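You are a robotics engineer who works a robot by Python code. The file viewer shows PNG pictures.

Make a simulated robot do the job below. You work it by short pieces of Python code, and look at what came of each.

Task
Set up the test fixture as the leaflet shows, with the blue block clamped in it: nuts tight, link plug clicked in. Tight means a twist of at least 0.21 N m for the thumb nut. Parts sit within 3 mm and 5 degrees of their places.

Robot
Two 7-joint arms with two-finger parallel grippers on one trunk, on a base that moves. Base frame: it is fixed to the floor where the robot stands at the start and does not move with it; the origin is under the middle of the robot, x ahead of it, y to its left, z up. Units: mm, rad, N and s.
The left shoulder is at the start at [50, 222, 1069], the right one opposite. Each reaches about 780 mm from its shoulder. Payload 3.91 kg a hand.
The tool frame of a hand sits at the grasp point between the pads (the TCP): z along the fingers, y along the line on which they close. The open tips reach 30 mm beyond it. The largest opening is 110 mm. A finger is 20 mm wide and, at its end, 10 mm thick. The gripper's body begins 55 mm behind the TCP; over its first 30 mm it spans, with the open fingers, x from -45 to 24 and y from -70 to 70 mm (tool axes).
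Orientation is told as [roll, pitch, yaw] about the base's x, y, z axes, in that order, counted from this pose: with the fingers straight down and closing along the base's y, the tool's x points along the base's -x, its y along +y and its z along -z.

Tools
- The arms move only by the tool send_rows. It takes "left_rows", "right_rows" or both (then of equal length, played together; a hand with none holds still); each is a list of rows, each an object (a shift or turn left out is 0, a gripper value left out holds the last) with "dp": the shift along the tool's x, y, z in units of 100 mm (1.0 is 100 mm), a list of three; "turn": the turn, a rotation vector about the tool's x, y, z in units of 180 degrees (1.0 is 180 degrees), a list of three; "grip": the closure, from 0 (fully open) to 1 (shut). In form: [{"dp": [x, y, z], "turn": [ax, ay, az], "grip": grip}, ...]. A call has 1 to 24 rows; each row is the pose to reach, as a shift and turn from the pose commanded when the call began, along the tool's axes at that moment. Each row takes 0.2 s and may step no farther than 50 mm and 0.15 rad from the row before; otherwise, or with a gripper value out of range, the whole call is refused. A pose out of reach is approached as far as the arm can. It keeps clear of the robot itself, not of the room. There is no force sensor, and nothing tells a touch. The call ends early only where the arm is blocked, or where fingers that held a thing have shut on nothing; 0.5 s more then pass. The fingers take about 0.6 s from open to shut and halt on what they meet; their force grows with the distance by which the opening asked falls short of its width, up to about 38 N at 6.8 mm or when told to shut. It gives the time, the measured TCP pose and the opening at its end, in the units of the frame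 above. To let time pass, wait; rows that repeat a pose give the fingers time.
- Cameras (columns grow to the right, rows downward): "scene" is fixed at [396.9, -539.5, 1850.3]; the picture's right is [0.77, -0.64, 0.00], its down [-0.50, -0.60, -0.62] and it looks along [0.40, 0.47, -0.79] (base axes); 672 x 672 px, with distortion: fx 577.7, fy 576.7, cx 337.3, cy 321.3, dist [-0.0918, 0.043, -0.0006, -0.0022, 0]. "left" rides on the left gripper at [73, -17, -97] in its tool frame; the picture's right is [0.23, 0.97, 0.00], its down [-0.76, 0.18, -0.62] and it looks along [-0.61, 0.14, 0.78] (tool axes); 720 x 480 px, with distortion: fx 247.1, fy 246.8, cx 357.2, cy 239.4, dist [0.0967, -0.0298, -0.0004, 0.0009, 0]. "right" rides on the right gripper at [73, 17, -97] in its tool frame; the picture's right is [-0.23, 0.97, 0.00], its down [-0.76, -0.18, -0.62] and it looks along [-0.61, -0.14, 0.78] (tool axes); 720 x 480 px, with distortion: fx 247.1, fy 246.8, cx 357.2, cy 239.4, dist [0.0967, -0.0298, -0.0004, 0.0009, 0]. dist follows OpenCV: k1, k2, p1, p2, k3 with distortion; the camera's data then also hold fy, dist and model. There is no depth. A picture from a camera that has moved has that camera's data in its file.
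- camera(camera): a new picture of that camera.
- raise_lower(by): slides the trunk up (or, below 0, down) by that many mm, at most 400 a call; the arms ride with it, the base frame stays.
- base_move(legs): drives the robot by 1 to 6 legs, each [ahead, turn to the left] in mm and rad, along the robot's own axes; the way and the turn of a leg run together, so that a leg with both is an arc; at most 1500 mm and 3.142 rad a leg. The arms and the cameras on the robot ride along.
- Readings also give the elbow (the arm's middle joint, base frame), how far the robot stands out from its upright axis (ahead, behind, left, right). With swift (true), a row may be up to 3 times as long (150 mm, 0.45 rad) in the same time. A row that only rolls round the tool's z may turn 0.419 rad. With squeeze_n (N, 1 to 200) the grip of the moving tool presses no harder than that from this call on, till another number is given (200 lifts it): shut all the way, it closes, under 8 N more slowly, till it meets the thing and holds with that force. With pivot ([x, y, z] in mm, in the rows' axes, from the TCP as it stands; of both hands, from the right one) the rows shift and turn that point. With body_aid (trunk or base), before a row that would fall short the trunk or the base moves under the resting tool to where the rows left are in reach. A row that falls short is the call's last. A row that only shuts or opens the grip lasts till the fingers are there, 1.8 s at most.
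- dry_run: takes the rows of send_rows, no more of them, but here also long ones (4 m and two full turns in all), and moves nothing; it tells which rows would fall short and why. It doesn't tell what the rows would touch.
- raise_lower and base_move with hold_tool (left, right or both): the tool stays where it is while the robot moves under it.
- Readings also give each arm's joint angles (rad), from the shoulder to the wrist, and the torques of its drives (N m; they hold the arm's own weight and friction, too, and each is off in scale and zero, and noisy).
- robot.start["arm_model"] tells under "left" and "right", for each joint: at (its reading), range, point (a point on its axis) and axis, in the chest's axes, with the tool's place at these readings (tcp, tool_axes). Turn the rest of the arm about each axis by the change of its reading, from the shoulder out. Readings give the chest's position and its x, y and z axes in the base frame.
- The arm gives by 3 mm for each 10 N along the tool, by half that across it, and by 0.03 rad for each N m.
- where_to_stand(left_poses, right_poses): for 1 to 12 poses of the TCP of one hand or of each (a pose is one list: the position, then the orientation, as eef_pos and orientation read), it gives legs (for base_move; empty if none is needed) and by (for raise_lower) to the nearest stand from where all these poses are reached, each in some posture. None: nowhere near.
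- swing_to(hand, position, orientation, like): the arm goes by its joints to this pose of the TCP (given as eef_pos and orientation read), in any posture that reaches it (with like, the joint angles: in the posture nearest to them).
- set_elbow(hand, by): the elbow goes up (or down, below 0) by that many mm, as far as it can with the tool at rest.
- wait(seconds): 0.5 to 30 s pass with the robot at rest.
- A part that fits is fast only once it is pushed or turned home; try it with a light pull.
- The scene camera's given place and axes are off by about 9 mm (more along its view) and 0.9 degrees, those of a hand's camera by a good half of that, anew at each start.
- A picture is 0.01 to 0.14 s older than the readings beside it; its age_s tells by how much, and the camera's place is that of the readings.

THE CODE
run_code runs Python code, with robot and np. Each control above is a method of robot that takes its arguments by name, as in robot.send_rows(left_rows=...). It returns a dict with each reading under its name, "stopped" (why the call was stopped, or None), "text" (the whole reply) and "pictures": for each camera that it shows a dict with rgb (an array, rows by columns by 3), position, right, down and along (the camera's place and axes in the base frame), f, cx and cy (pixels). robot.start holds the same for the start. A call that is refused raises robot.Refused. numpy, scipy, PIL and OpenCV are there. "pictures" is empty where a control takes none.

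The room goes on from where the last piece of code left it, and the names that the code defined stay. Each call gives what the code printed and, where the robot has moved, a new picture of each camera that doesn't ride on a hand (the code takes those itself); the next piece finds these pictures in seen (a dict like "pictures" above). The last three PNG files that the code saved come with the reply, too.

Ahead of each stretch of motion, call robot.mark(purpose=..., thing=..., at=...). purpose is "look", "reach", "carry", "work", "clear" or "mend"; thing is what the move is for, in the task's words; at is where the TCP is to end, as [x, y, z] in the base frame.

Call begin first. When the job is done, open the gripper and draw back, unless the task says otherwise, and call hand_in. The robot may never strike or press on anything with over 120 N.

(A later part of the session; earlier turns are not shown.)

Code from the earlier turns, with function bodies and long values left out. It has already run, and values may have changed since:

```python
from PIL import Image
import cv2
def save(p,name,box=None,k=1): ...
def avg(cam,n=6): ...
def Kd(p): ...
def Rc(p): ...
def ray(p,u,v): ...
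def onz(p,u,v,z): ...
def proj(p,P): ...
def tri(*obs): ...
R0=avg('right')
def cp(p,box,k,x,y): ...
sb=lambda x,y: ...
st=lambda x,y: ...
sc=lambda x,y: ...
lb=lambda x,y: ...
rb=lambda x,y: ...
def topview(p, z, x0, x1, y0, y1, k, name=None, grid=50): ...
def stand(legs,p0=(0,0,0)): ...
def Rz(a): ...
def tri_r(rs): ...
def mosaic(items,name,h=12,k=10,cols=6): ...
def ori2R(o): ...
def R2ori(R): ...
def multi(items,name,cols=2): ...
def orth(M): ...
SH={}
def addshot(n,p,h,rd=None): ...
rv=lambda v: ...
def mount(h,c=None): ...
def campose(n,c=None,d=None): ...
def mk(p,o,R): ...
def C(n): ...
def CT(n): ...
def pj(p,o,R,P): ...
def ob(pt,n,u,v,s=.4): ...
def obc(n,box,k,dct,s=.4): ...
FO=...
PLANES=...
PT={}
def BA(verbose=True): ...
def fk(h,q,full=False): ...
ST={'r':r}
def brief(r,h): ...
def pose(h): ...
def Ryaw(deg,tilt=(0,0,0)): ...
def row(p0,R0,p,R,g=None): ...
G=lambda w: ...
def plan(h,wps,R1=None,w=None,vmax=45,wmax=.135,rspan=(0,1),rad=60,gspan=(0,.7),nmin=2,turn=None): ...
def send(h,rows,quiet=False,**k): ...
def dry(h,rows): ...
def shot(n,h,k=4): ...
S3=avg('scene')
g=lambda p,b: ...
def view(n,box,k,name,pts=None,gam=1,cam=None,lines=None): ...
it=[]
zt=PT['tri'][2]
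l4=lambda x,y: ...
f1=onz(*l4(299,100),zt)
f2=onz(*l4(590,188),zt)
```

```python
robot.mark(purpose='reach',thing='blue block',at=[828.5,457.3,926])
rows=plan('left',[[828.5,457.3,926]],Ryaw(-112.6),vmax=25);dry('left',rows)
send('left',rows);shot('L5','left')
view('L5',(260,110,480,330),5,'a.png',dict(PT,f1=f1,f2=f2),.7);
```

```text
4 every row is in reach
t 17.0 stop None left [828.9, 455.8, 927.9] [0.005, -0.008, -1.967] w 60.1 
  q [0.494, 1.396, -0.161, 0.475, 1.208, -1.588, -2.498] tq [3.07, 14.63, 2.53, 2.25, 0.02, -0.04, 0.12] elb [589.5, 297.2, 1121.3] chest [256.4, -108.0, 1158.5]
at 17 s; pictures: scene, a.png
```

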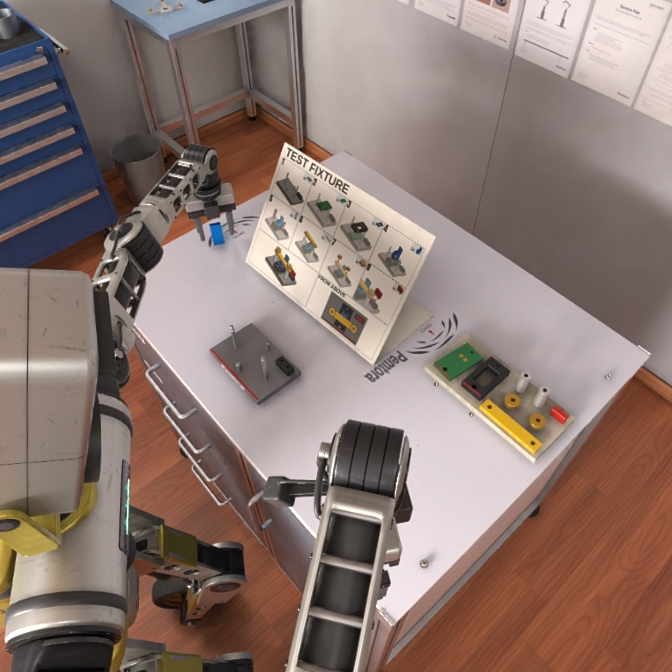

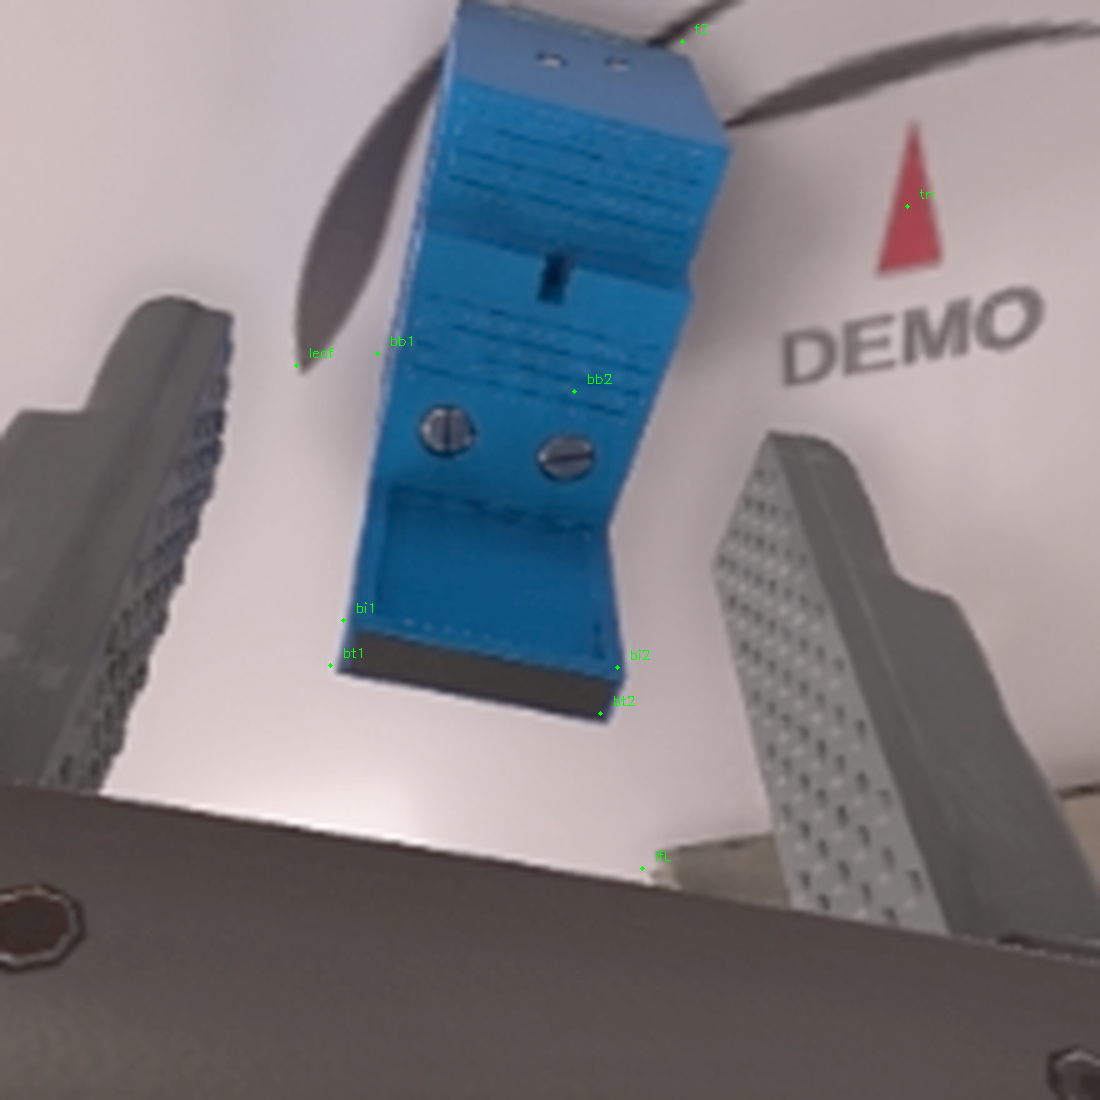

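```python
obc('L5',(260,110),5,dict(tri=(911,217),leaf=(302,376),bt1=(336,673),bt2=(609,723),bi1=(349,627),bi2=(625,676),lfL=(647,874),bs1=(452,82),bs2=(729,149),bf2=(688,53),sw1=(447,430),sw2=(566,457)))
obc('L4',(320,75),9,dict(bs1=(287,162),bs2=(625,265),bf2=(590,188),sw1=(270,642),sw2=(422,683)))
FO+=[('left',[10,-30,30],260+234/5-.5,110+314/5-.5),('left',[10,30,30],260+769/5-.5,110+430/5-.5),('left',[-10,30,30],260+712/5-.5,110+572/5-.5)]
PLANES['table']+=['leaf','bf2']
BA();print({k:PT[k] for k in('bt1','bt2','bs1','bs2','bf2','sw1','sw2','tri','bb1','bb2')})
send('left',[dict(grip=1)],squeeze_n=25);shot('L6','left')
view('L6',(260,100,480,320),5,'a.png',PT,.7);
```

```text
finger left [-10, -55, 30] [0.05 0.92]
 finger left [-10, 55, 30] [-0.43  1.04]
 finger left [10, -30, 30] [ 0.9  -0.22]
 finger left [-10, 30, 30] [-0.92 -0.33]
rms 0.5171876819618522
scene [ -5.33  -0.42   0.47 -14.67   6.44   0.96]
left [-3.86  1.71 -0.11 -6.17  6.73  3.65]
right [-2.54  1.2   0.76 -0.2   0.18  9.38]
{'bt1': array([813.78, 455.85, 933.8 ]), 'bt2': array([838.39, 445.58, 933.94]), 'bs1': array([832.04, 498.29, 907.13]), 'bs2': array([856.06, 487.47, 903.57]), 'bf2': array([856.17, 487.37, 869.32]), 'sw1': array([825.35, 465.74, 907.93]), 'sw2': array([837.29, 460.87, 908.57]), 'tri': array([881.9, 464.2, 869.3]), 'bb1': array([813.68, 456.44, 869.33]), 'bb2': array([838.95, 446.53, 869.32])}
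t 18.8 stop None left [829.1, 455.7, 928.0] [0.006, -0.005, -1.966] w 26.5 
  q [0.494, 1.396, -0.161, 0.476, 1.206, -1.588, -2.498] tq [3.43, 13.85, 2.48, 1.8, -0.03, -0.08, 0.09] elb [589.5, 297.2, 1121.3] chest [256.4, -108.1, 1158.5]
at 19 s; pictures: scene, a.png
```

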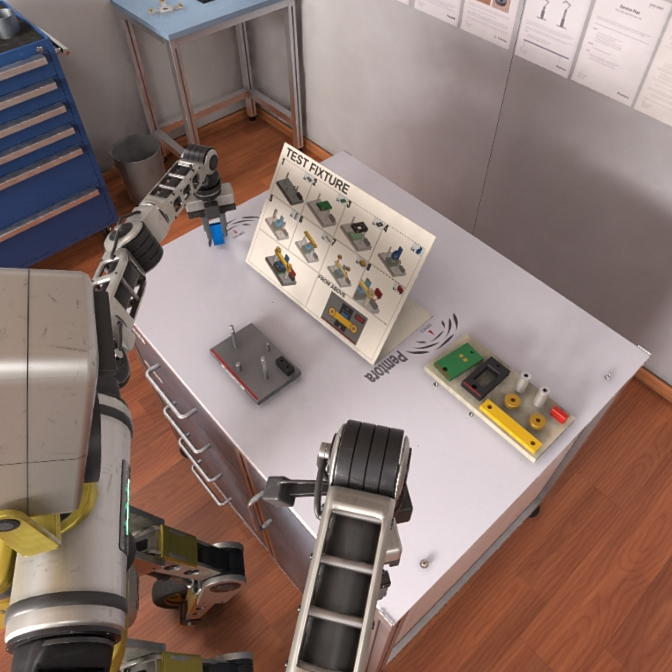

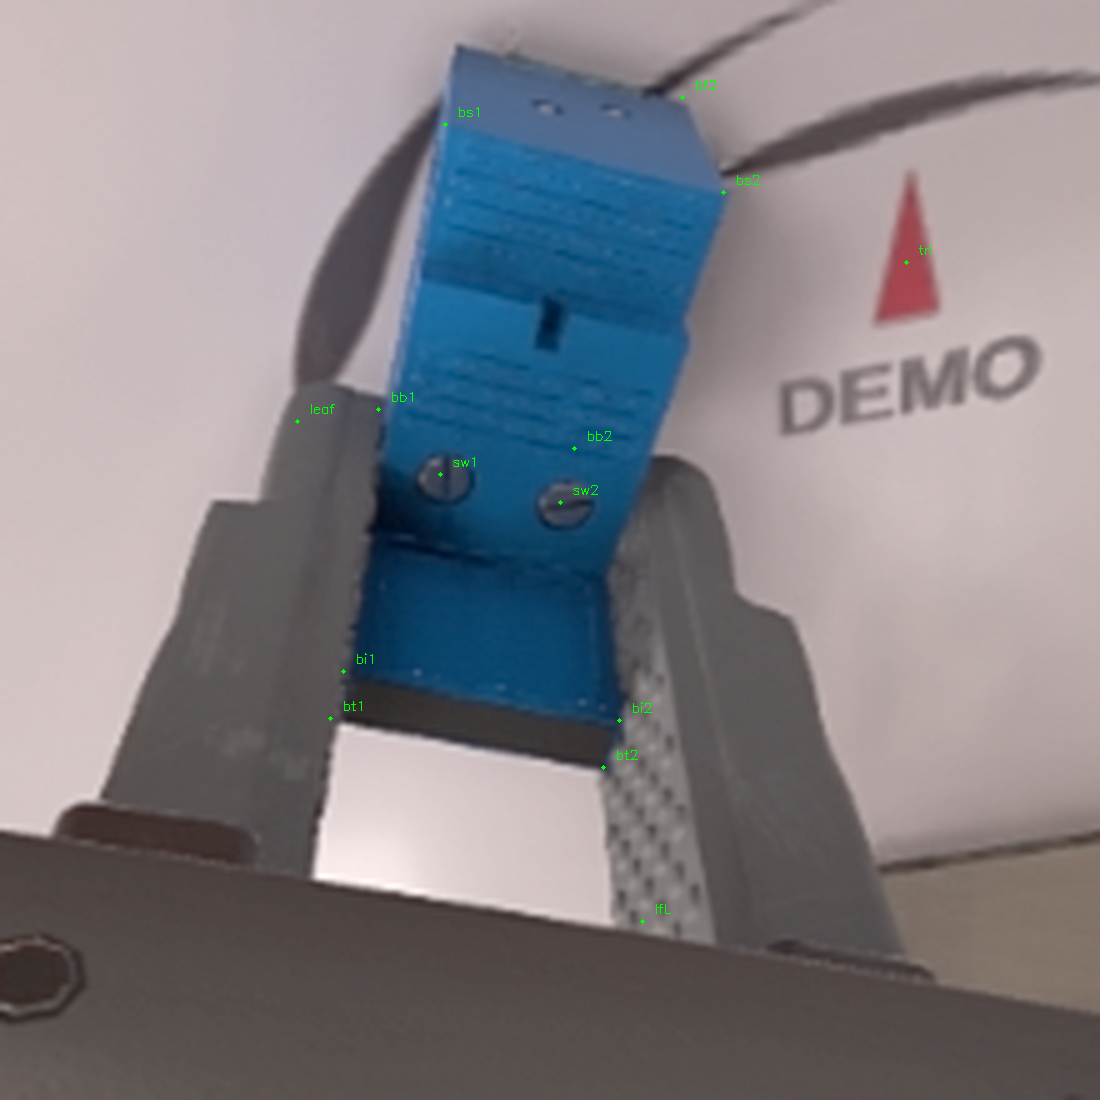

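```python
rl=plan('left',[[829,456,1010],[560,320,1040]],Ryaw(0),rspan=(.08,1))
rr=plan('right',[[720,-290,1070]],Ryaw(-95),nmin=len(rl))
print(len(rl),len(rr),robot.dry_run(left_rows=rl,right_rows=rr)['text'])
robot.mark(purpose='carry',thing='blue block',at=[560,320,1040])
r=robot.send_rows(left_rows=rl,right_rows=rr);ST['r']=r;brief(r,'left');brief(r,'right')
shot('R3','right')
if not r['stopped']:
    robot.mark(purpose='reach',thing='green board',at=[720,-290,1070])
    r=robot.base_move(legs=[[0,1.50]],hold_tool='both');ST['r']=r;brief(r,'left');brief(r,'right');print(r['robot x, y, heading'])
shot('R4','right');shot('L7','left');save(SH['R4']['p'],'r.png',k=1.5);save(SH['L7']['p'],'l.png',k=1.5)
```

```text
18 18 every row is in reach
t 20.6 stop stopped in row 5 (left hand): the held thing left the tool; the commanded pose is now the measured one left [811.5, 446.5, 1003.6] [0.004, 0.0, -1.652] w 0.1 
  q [0.372, 1.759, -0.646, 0.777, 1.888, -1.506, -2.04] tq [1.7, 14.21, 3.75, -2.16, -0.08, -0.15, 0.04] elb [552.3, 318.7, 1202.4] chest [256.8, -108.3, 1157.4]
t 20.6 stop stopped in row 5 (left hand): the held thing left the tool; the commanded pose is now the measured one right [585.6, -367.4, 1177.0] [-0.004, 0.002, -0.771] w 110.1 
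  q [2.176, 0.391, -1.686, 1.536, -1.014, 1.714, -1.726] tq [11.04, 0.91, 5.25, -2.84, 0.01, -0.08, -0.02] elb [348.4, -524.9, 1314.0] chest [256.8, -108.3, 1157.4]
at 21 s; pictures: scene, r.png, l.png
```

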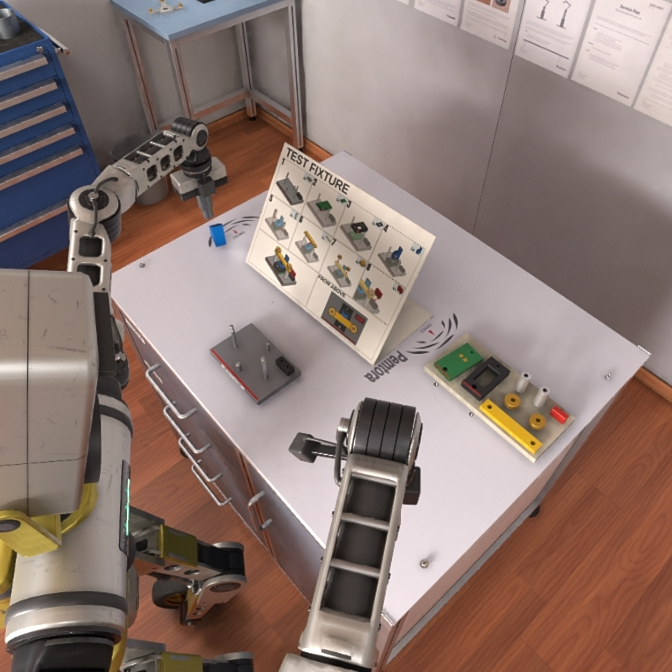

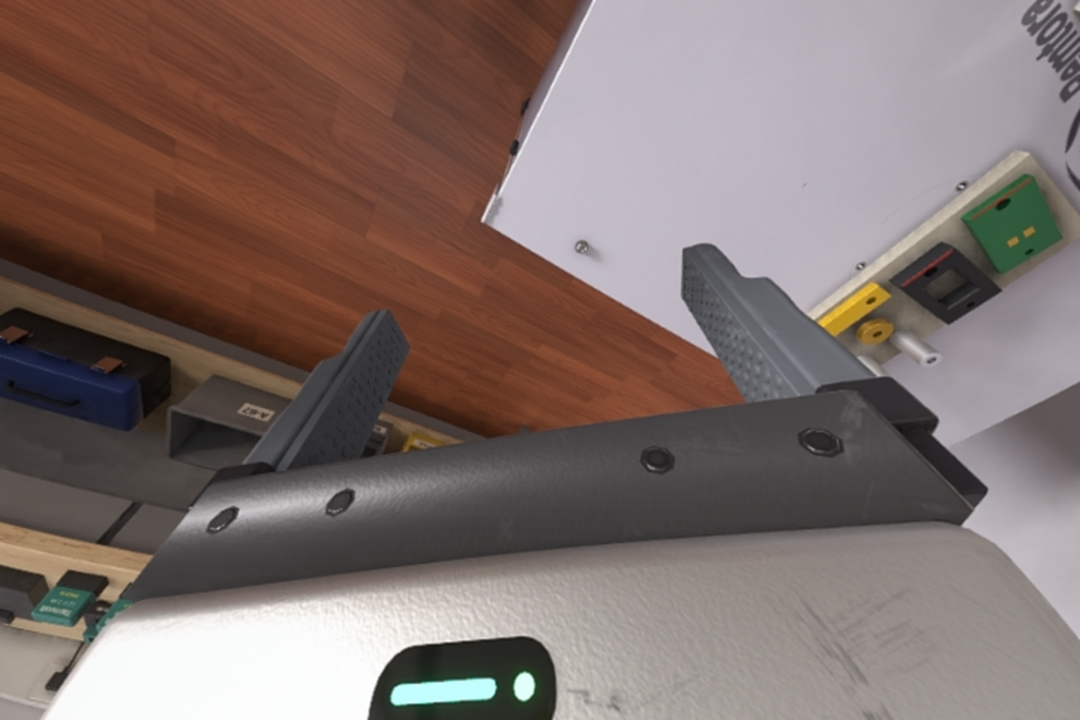

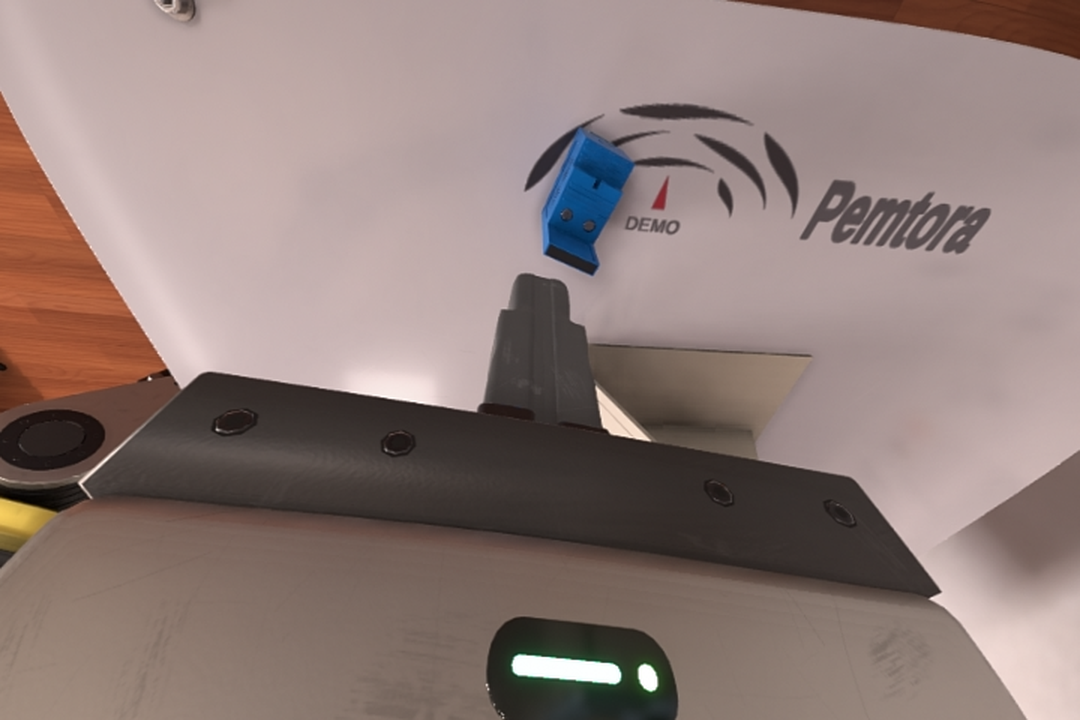

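```python
view('L7',(340,70,470,200),8,'a.png',PT,.7);
S4=avg('scene');multi([(S3,(195,210,245,255),12),(S4,(195,210,245,255),12),(R0,(640,232,704,286),10)],'b.png')
```

```text
at 21 s; pictures: a.png, b.png
```

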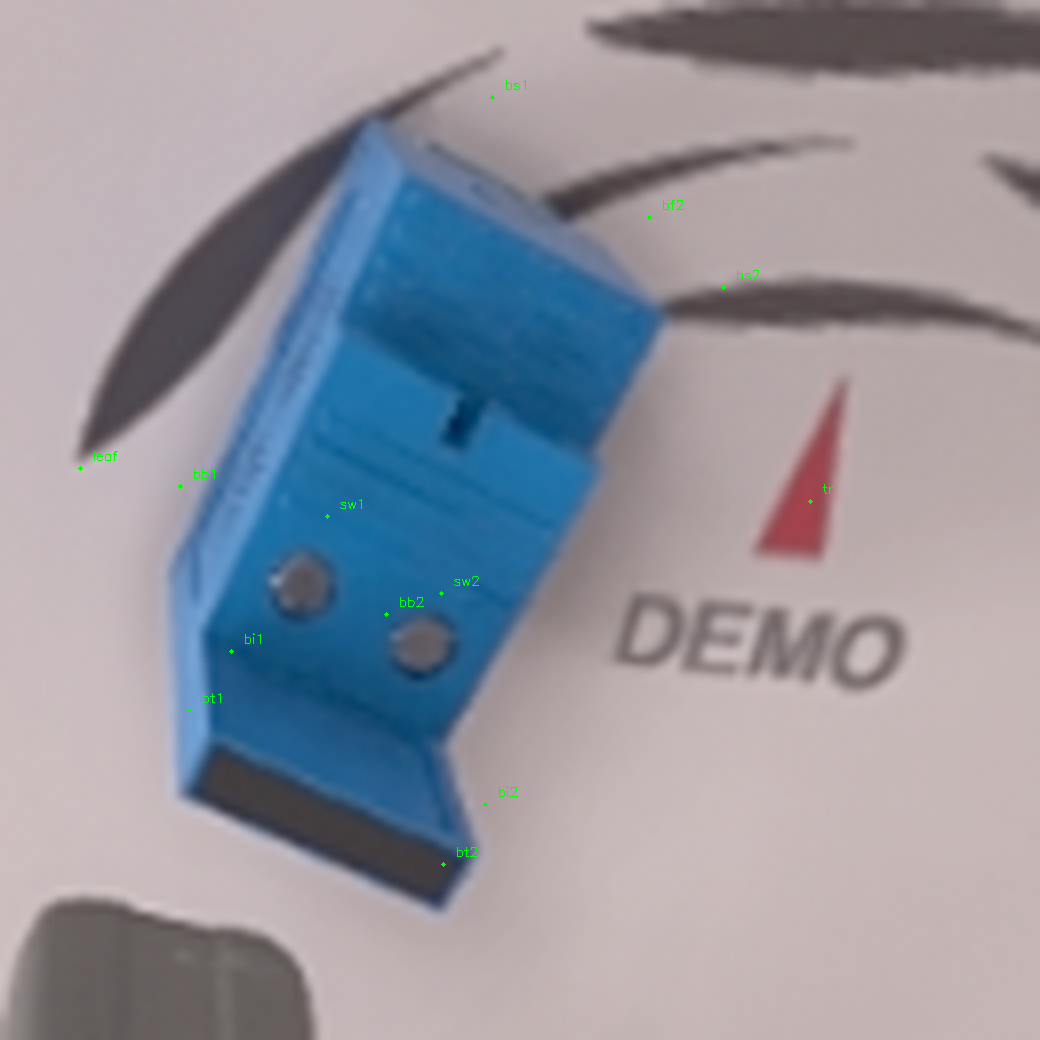

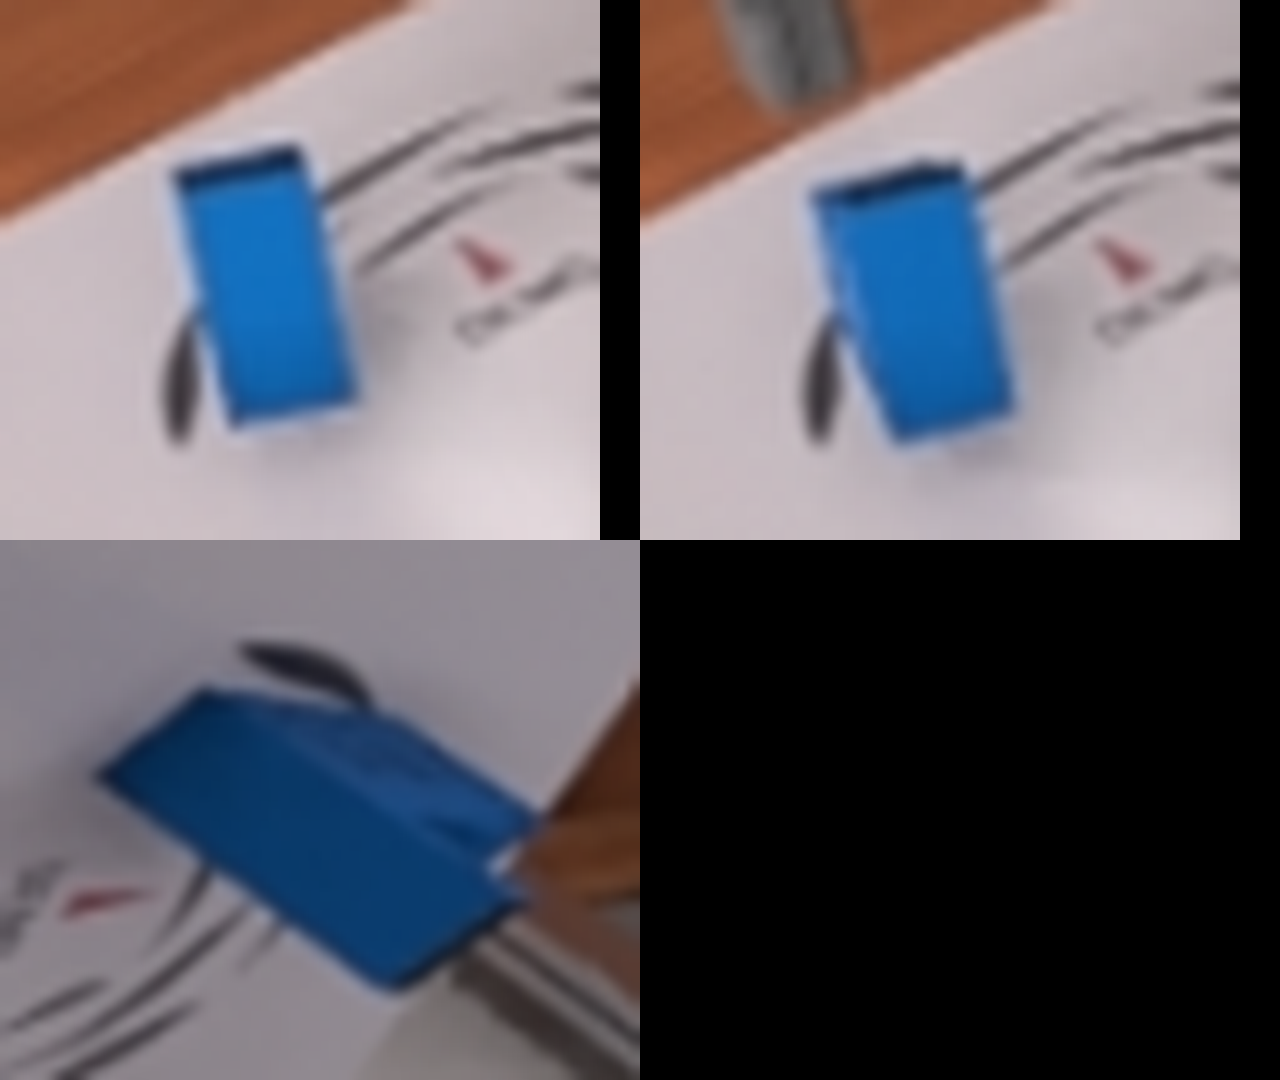

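```python
obc('L7',(340,70),8,dict(tri=(808,495),leaf=(74,464)));BA(False)
l7=lambda x,y:cp(C('L7'),(340,70),8,x,y)
a1,a2=onz(*l7(179,796),933.9),onz(*l7(441,914),933.9);b1,b2=onz(*l7(404,172),905),onz(*l7(668,316),905);c1=onz(*l7(371,116),869.3);d1=onz(*l7(166,577),869.3)
print(a1,a2,b1,b2,c1,d1)
u=(b1+b2-a1-a2)[:2];u/=np.linalg.norm(u);yaw=np.degrees(np.arctan2(-u[1],-u[0]));print(yaw,np.degrees(np.arctan2(*(d1-c1)[1::-1])))
tgt=np.r_[(a1+a2)[:2]/2+16*u,920];print(tgt)
ax=np.cross([0,0,1],np.r_[-u,0])
Rg=Ryaw(yaw,3*ax)
p0,_=pose('left')
rows=plan('left',[tgt+[-1,-3,70],tgt],Rg,w=56,gspan=(0,1),rspan=(0,.35),vmax=16,rad=15);dry('left',rows)
for x in rows: print(np.round(x['dp'],2),np.round(x['turn'],3),x.get('grip'))
```

```text
rms 0.5145901679800624
scene [ -5.25  -0.52   0.51 -14.66   6.61   1.11]
left [-3.88  1.69 -0.12 -6.29  6.55  3.74]
right [-2.55  1.19  0.76 -0.24  0.09  9.56]
[814.44 448.11 933.9 ] [839.74 440.63 933.9 ] [826.78 491.9  905.  ] [852.05 484.71 905.  ] [827.08 491.53 869.3 ] [813.91 446.66 869.3 ]
-105.66957833234488 -106.36446275355456
[831.41 459.78 920.  ]
8 every row is in reach
[0.03 0.04 0.03] [-0.    0.    0.01] 0.49090909090909096
[0.08 0.12 0.09] [-0.    0.01  0.03] 0.49090909090909096
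[0.12 0.18 0.22] [-0.    0.02  0.06] 0.49090909090909096
[0.13 0.18 0.37] [-0.    0.02  0.06] 0.49090909090909096
[0.13 0.18 0.52] [-0.    0.02  0.06] 0.49090909090909096
[0.14 0.18 0.67] [-0.    0.02  0.06] 0.49090909090909096
[0.15 0.18 0.78] [-0.    0.02  0.06] 0.49090909090909096
[0.15 0.18 0.84] [-0.    0.02  0.06] 0.49090909090909096
at 21 s; pictures: scene
```

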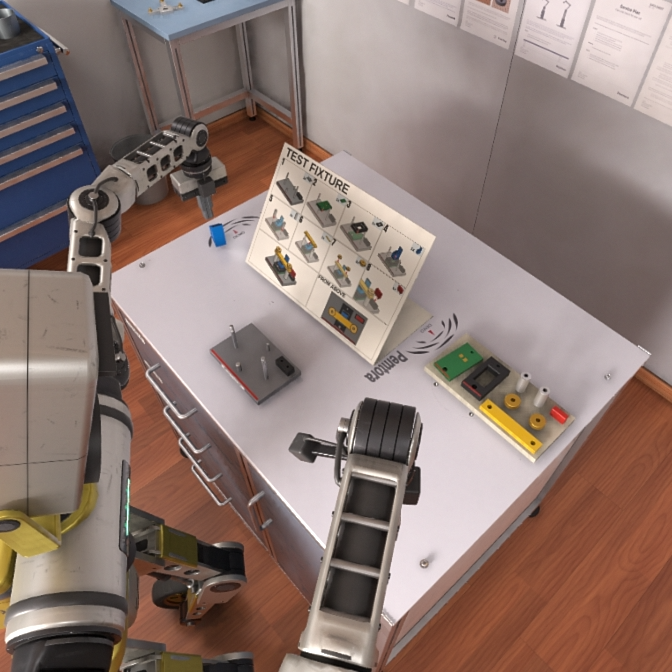

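```python
tgt=np.r_[(a1+a2)[:2]/2+19*u,920];Rg=Ryaw(-106,3*ax)
robot.mark(purpose='mend',thing='blue block',at=tgt.tolist())
send('left',plan('left',[tgt+[-1,-3,70],tgt],Rg,w=56,gspan=(0,1),rspan=(0,.35),vmax=16,rad=15),squeeze_n=200);shot('L8','left')
send('left',[dict(grip=1)]);shot('L9','left')
multi([(SH['L8']['p'],(260,100,480,330),3.5),(SH['L9']['p'],(260,100,480,330),3.5)],'a.png')
```

```text
t 22.6 stop None left [832.9, 462.6, 918.8] [-0.002, 0.052, -1.849] w 55.9 
  q [0.401, 1.391, -0.101, 0.517, 1.187, -1.539, -2.351] tq [2.6, 14.23, 2.65, 1.55, -0.06, 0.07, 0.04] elb [586.5, 296.9, 1113.1] chest [257.0, -108.3, 1157.4]
t 23.2 stop None left [832.9, 462.6, 918.5] [-0.002, 0.052, -1.849] w 26.2 
  q [0.401, 1.391, -0.101, 0.515, 1.187, -1.539, -2.351] tq [3.25, 14.76, 2.5, 1.6, -0.08, -0.04, 0.06] elb [586.5, 296.9, 1113.1] chest [257.0, -108.3, 1157.4]
at 23 s; pictures: scene, a.png
```

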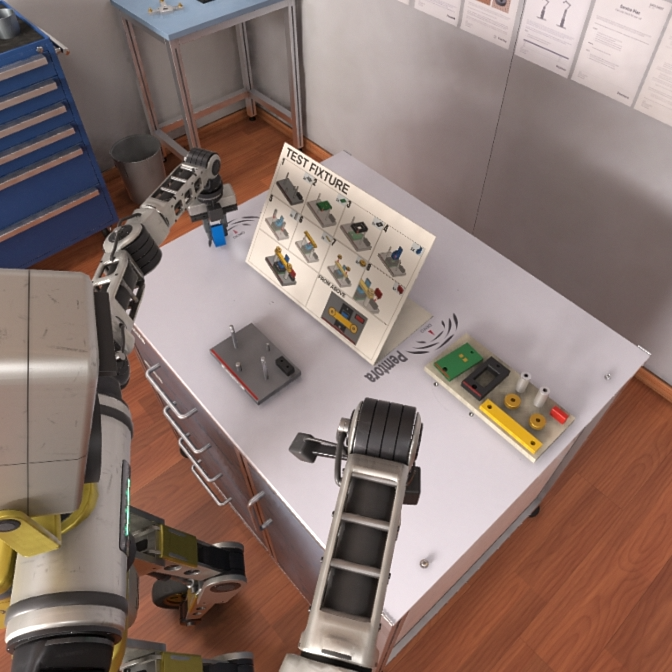

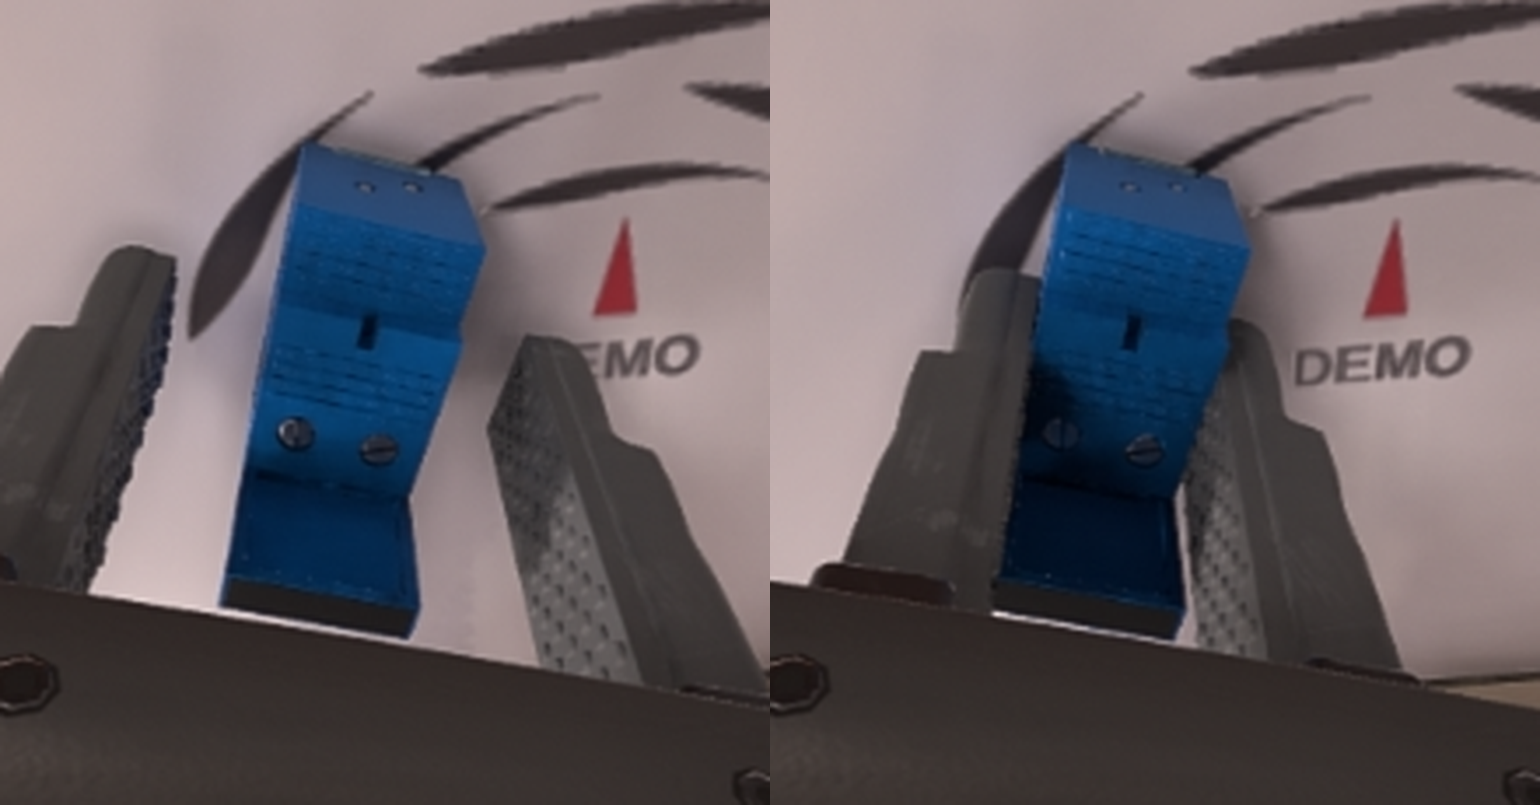

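```python
def rel(h,ds,g=None,**k):
    _,R0=pose(h);return send(h,[dict(dp=(R0.T@np.array(d,float)/100).tolist(),**({} if g is None else {'grip':g})) for d in ds],**k)
robot.mark(purpose='carry',thing='blue block',at=[560,320,1040])
rel('left',[[0,0,2],[0,0,6],[0,0,12]],g=1);shot('L10','left')
multi([(SH['L9']['p'],(260,100,480,330),3.5),(SH['L10']['p'],(260,100,480,330),3.5)],'a.png')
```

```text
t 24.2 stop None left [833.3, 461.2, 931.1] [-0.002, 0.052, -1.849] w 26.2 
  q [0.428, 1.405, -0.106, 0.529, 1.176, -1.567, -2.344] tq [3.49, 14.89, 2.56, 1.48, -0.2, -0.16, 0.04] elb [586.8, 300.0, 1115.7] chest [257.0, -108.3, 1157.4]
at 24 s; pictures: scene, a.png
```

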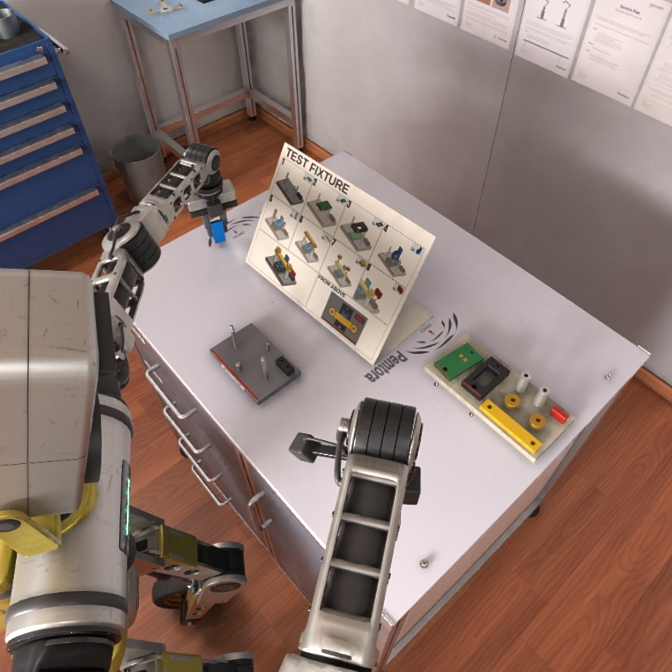

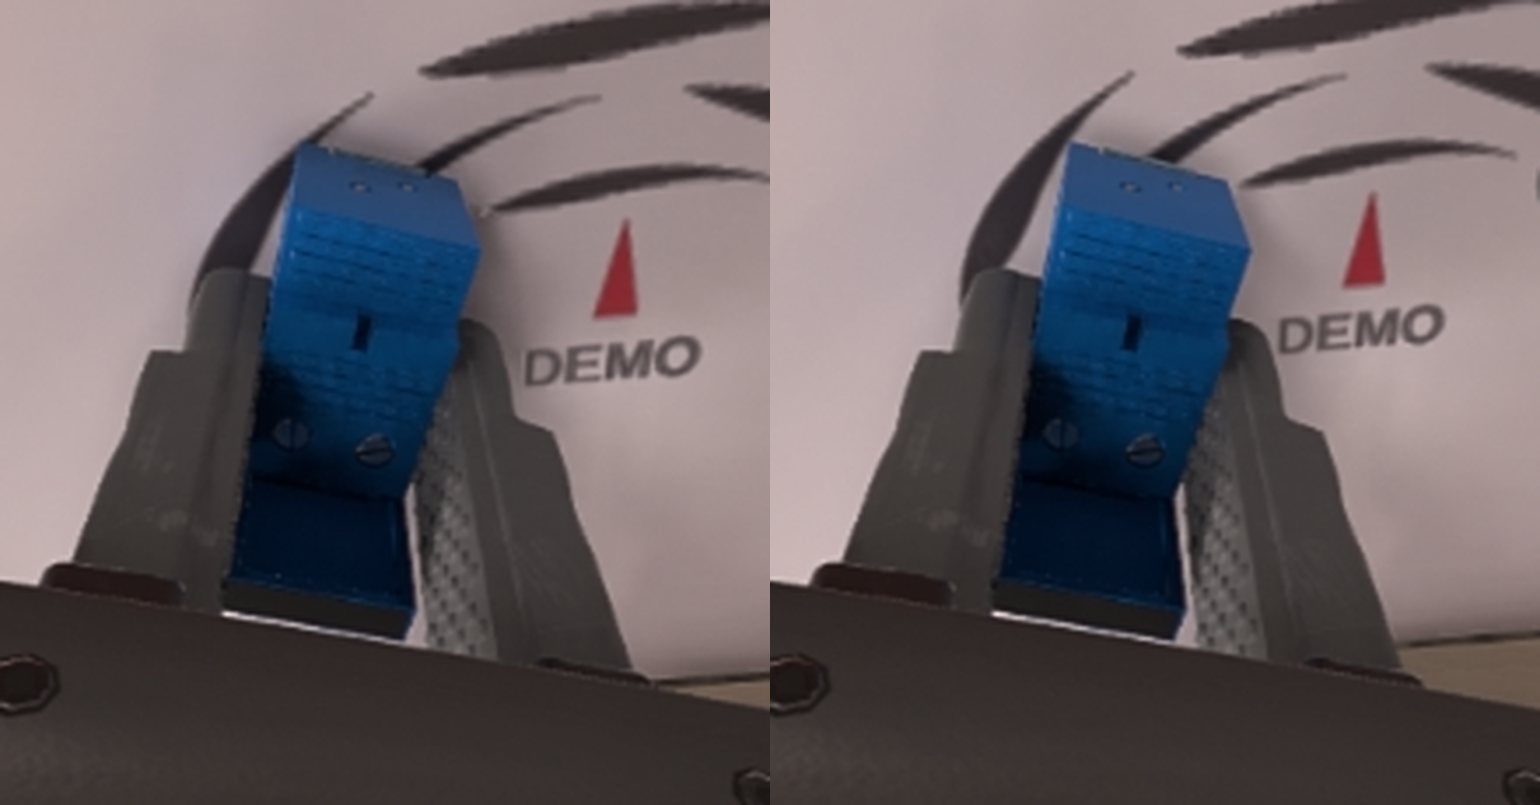

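```python
Rg9=SH['L9']['R']
rl=plan('left',[[831,459,1000],[560,320,1040]],Rz(np.radians(108))@Rg9,rspan=(.06,1),w=0,gspan=(0,1))
rr=plan('right',[[760,-280,1070]],Ryaw(-95),nmin=len(rl))
print(len(rl),len(rr),robot.dry_run(left_rows=rl,right_rows=rr)['text'])
r=robot.send_rows(left_rows=rl,right_rows=rr);ST['r']=r;brief(r,'left');brief(r,'right')
shot('R5','right');shot('L11','left')
if not r['stopped']:
    robot.mark(purpose='reach',thing='green board',at=[760,-280,1070])
    r=robot.base_move(legs=[[0,1.50]],hold_tool='both');ST['r']=r;brief(r,'left');brief(r,'right');print(r['robot x, y, heading'])
shot('R6','right');shot('L12','left');save(SH['R6']['p'],'r.png',k=1.5);save(SH['L12']['p'],'l.png',k=1.5)
```

```text
17 17 every row is in reach
t 28.3 stop None left [560.1, 320.3, 1040.4] [-0.003, 0.045, 0.035] w 26.2 
  q [1.567, 2.562, -1.292, 2.149, 1.738, -1.845, 0.154] tq [-5.81, -1.12, 5.37, -1.13, 0.09, -0.28, 0.01] elb [287.3, 333.1, 1162.3] chest [256.8, -108.8, 1155.7]
t 28.3 stop None right [761.0, -281.0, 1072.3] [0.0, -0.001, -1.661] w 110.1 
  q [1.864, -0.38, -1.887, 0.426, -1.073, 1.649, -1.21] tq [13.84, 3.19, 2.63, -2.64, 0.07, -0.06, 0.03] elb [482.1, -342.5, 1225.9] chest [256.8, -108.8, 1155.7]
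t 37.3 stop None left [561.3, 318.9, 1041.4] [0.001, 0.047, 0.027] w 26.2 
  q [1.51, 0.768, -1.243, 1.606, 1.552, -1.902, 0.36] tq [11.42, -0.82, 5.7, 0.22, -0.01, -0.14, 0.02] elb [303.2, 389.3, 1150.7] chest [257.8, -108.1, 1157.2]
t 37.3 stop None right [760.0, -283.1, 1070.4] [0.001, -0.001, -1.667] w 110.1 
  q [2.445, 1.4, -2.183, 1.925, -1.358, 1.763, -0.475] tq [6.56, -7.16, 5.89, -1.15, 0.0, 0.0, -0.01] elb [593.1, -511.9, 1200.3] chest [257.8, -108.1, 1157.2]
[259.8, -104.3, 0.5]
at 37 s; pictures: scene, r.png, l.png
```

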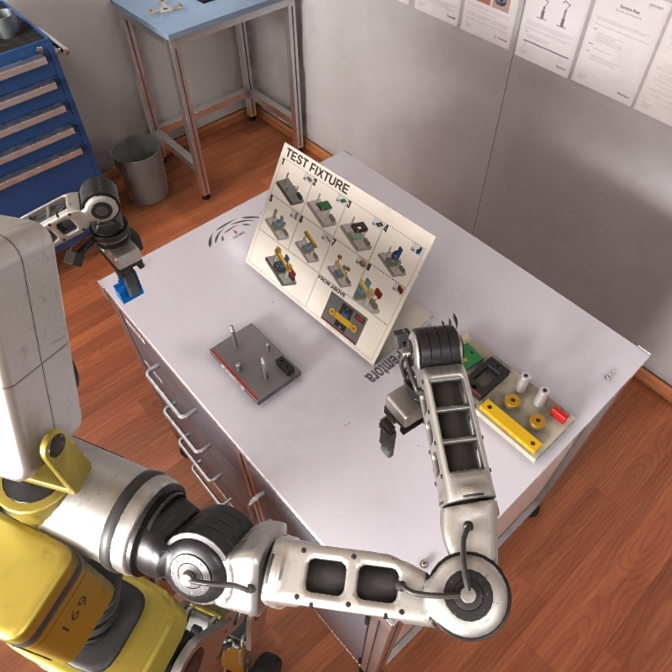

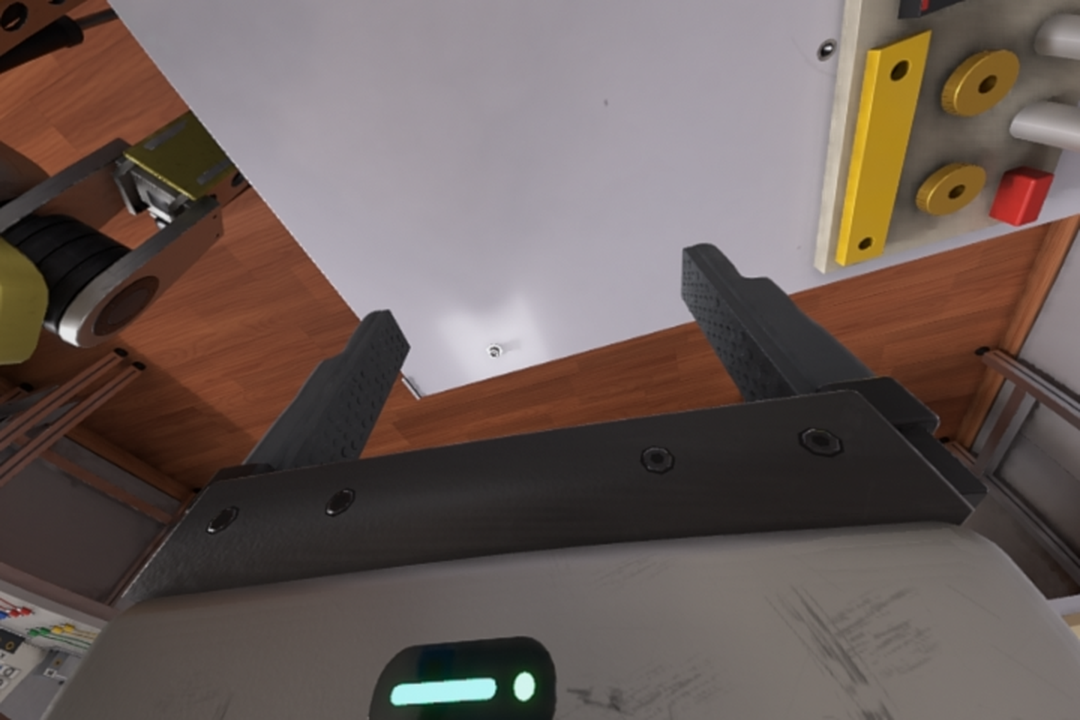

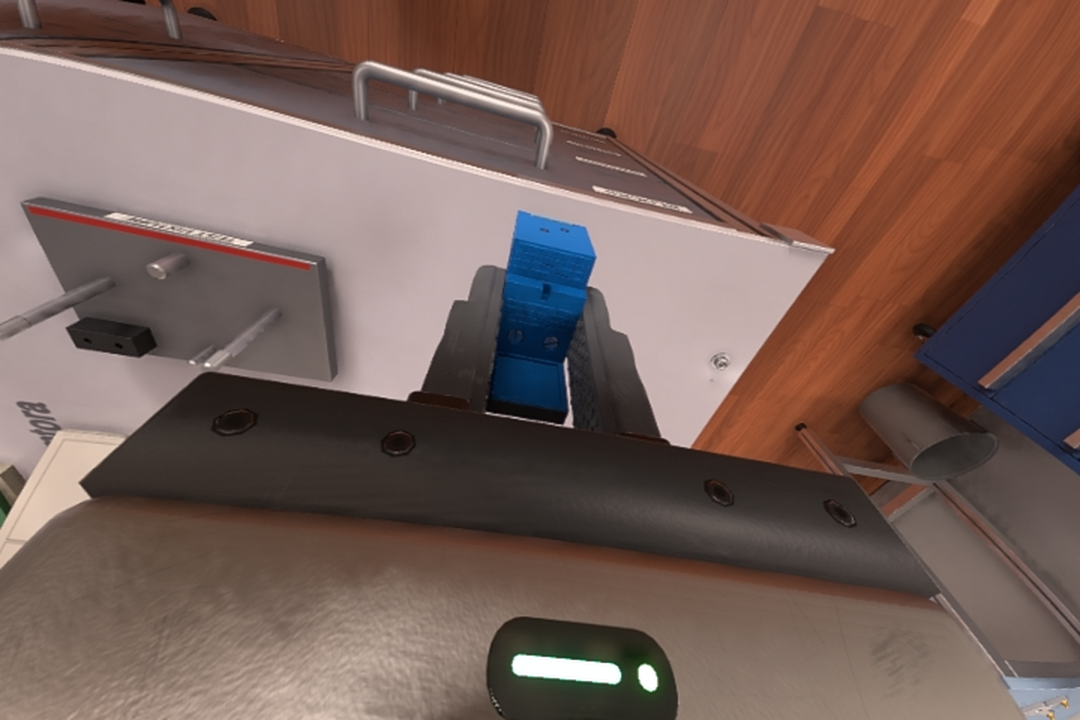

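```python
print(ST['r']['text'][:400]);print(ST['r']['chest axes'])
hd=np.arctan2(ST['r']['chest axes'][0][1],ST['r']['chest axes'][0][0])
robot.mark(purpose='reach',thing='green board',at=[1009,-180,985])
r=robot.base_move(legs=[[0,0.846-hd]],hold_tool='both');ST['r']=r;brief(r,'left');brief(r,'right');print(r['robot x, y, heading'])
shot('R7','right');shot('L13','left')
rows=plan('right',[[960,-215,1010],[1009,-180,985]],Ryaw(-95));dry('right',rows)
view('R7',(530,0,720,200),6,'a.png',PT);view('L13',(0,115,240,315),6,'b.png',PT);
```

```text
time: 37.3
left_eef_pos: [561.3, 318.9, 1041.4]
left_orientation: [0.001, 0.047, 0.027]
left_grip_width: 26.2
left_joint angles: [1.51, 0.768, -1.243, 1.606, 1.552, -1.902, 0.36]
left_joint torques: [11.42, -0.82, 5.7, 0.22, -0.01, -0.14, 0.02]
left_elbow: [303.2, 389.3, 1150.7]
right_eef_pos: [760.0, -283.1, 1070.4]
right_orientation: [0.001, -0.001, -1.667]
right_grip_width: 110.1
right_joint an
[[0.8781, 0.4784, -0.0001], [-0.4784, 0.8781, 0.0], [0.0, 0.0, 1.0]]
t 43.3 stop None left [563.6, 317.3, 1041.7] [0.0, 0.049, 0.021] w 26.2 
  q [1.569, 0.201, -1.304, 1.148, 1.463, -1.862, 0.119] tq [14.07, -0.74, 5.09, 0.79, -0.04, -0.15, 0.09] elb [290.5, 323.4, 1165.0] chest [257.8, -108.9, 1158.1]
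t 43.3 stop None right [758.9, -287.5, 1070.1] [0.002, 0.002, -1.673] w 110.1 
  q [1.845, 2.014, -1.368, 2.098, -1.442, 2.018, -0.529] tq [0.55, -2.74, 5.23, -0.39, 0.08, 0.01, -0.05] elb [588.9, -482.8, 1133.3] chest [257.8, -108.9, 1158.1]
[255.9, -111.4, 0.836]
9 every row is in reach
at 43 s; pictures: scene, a.png, b.png
```

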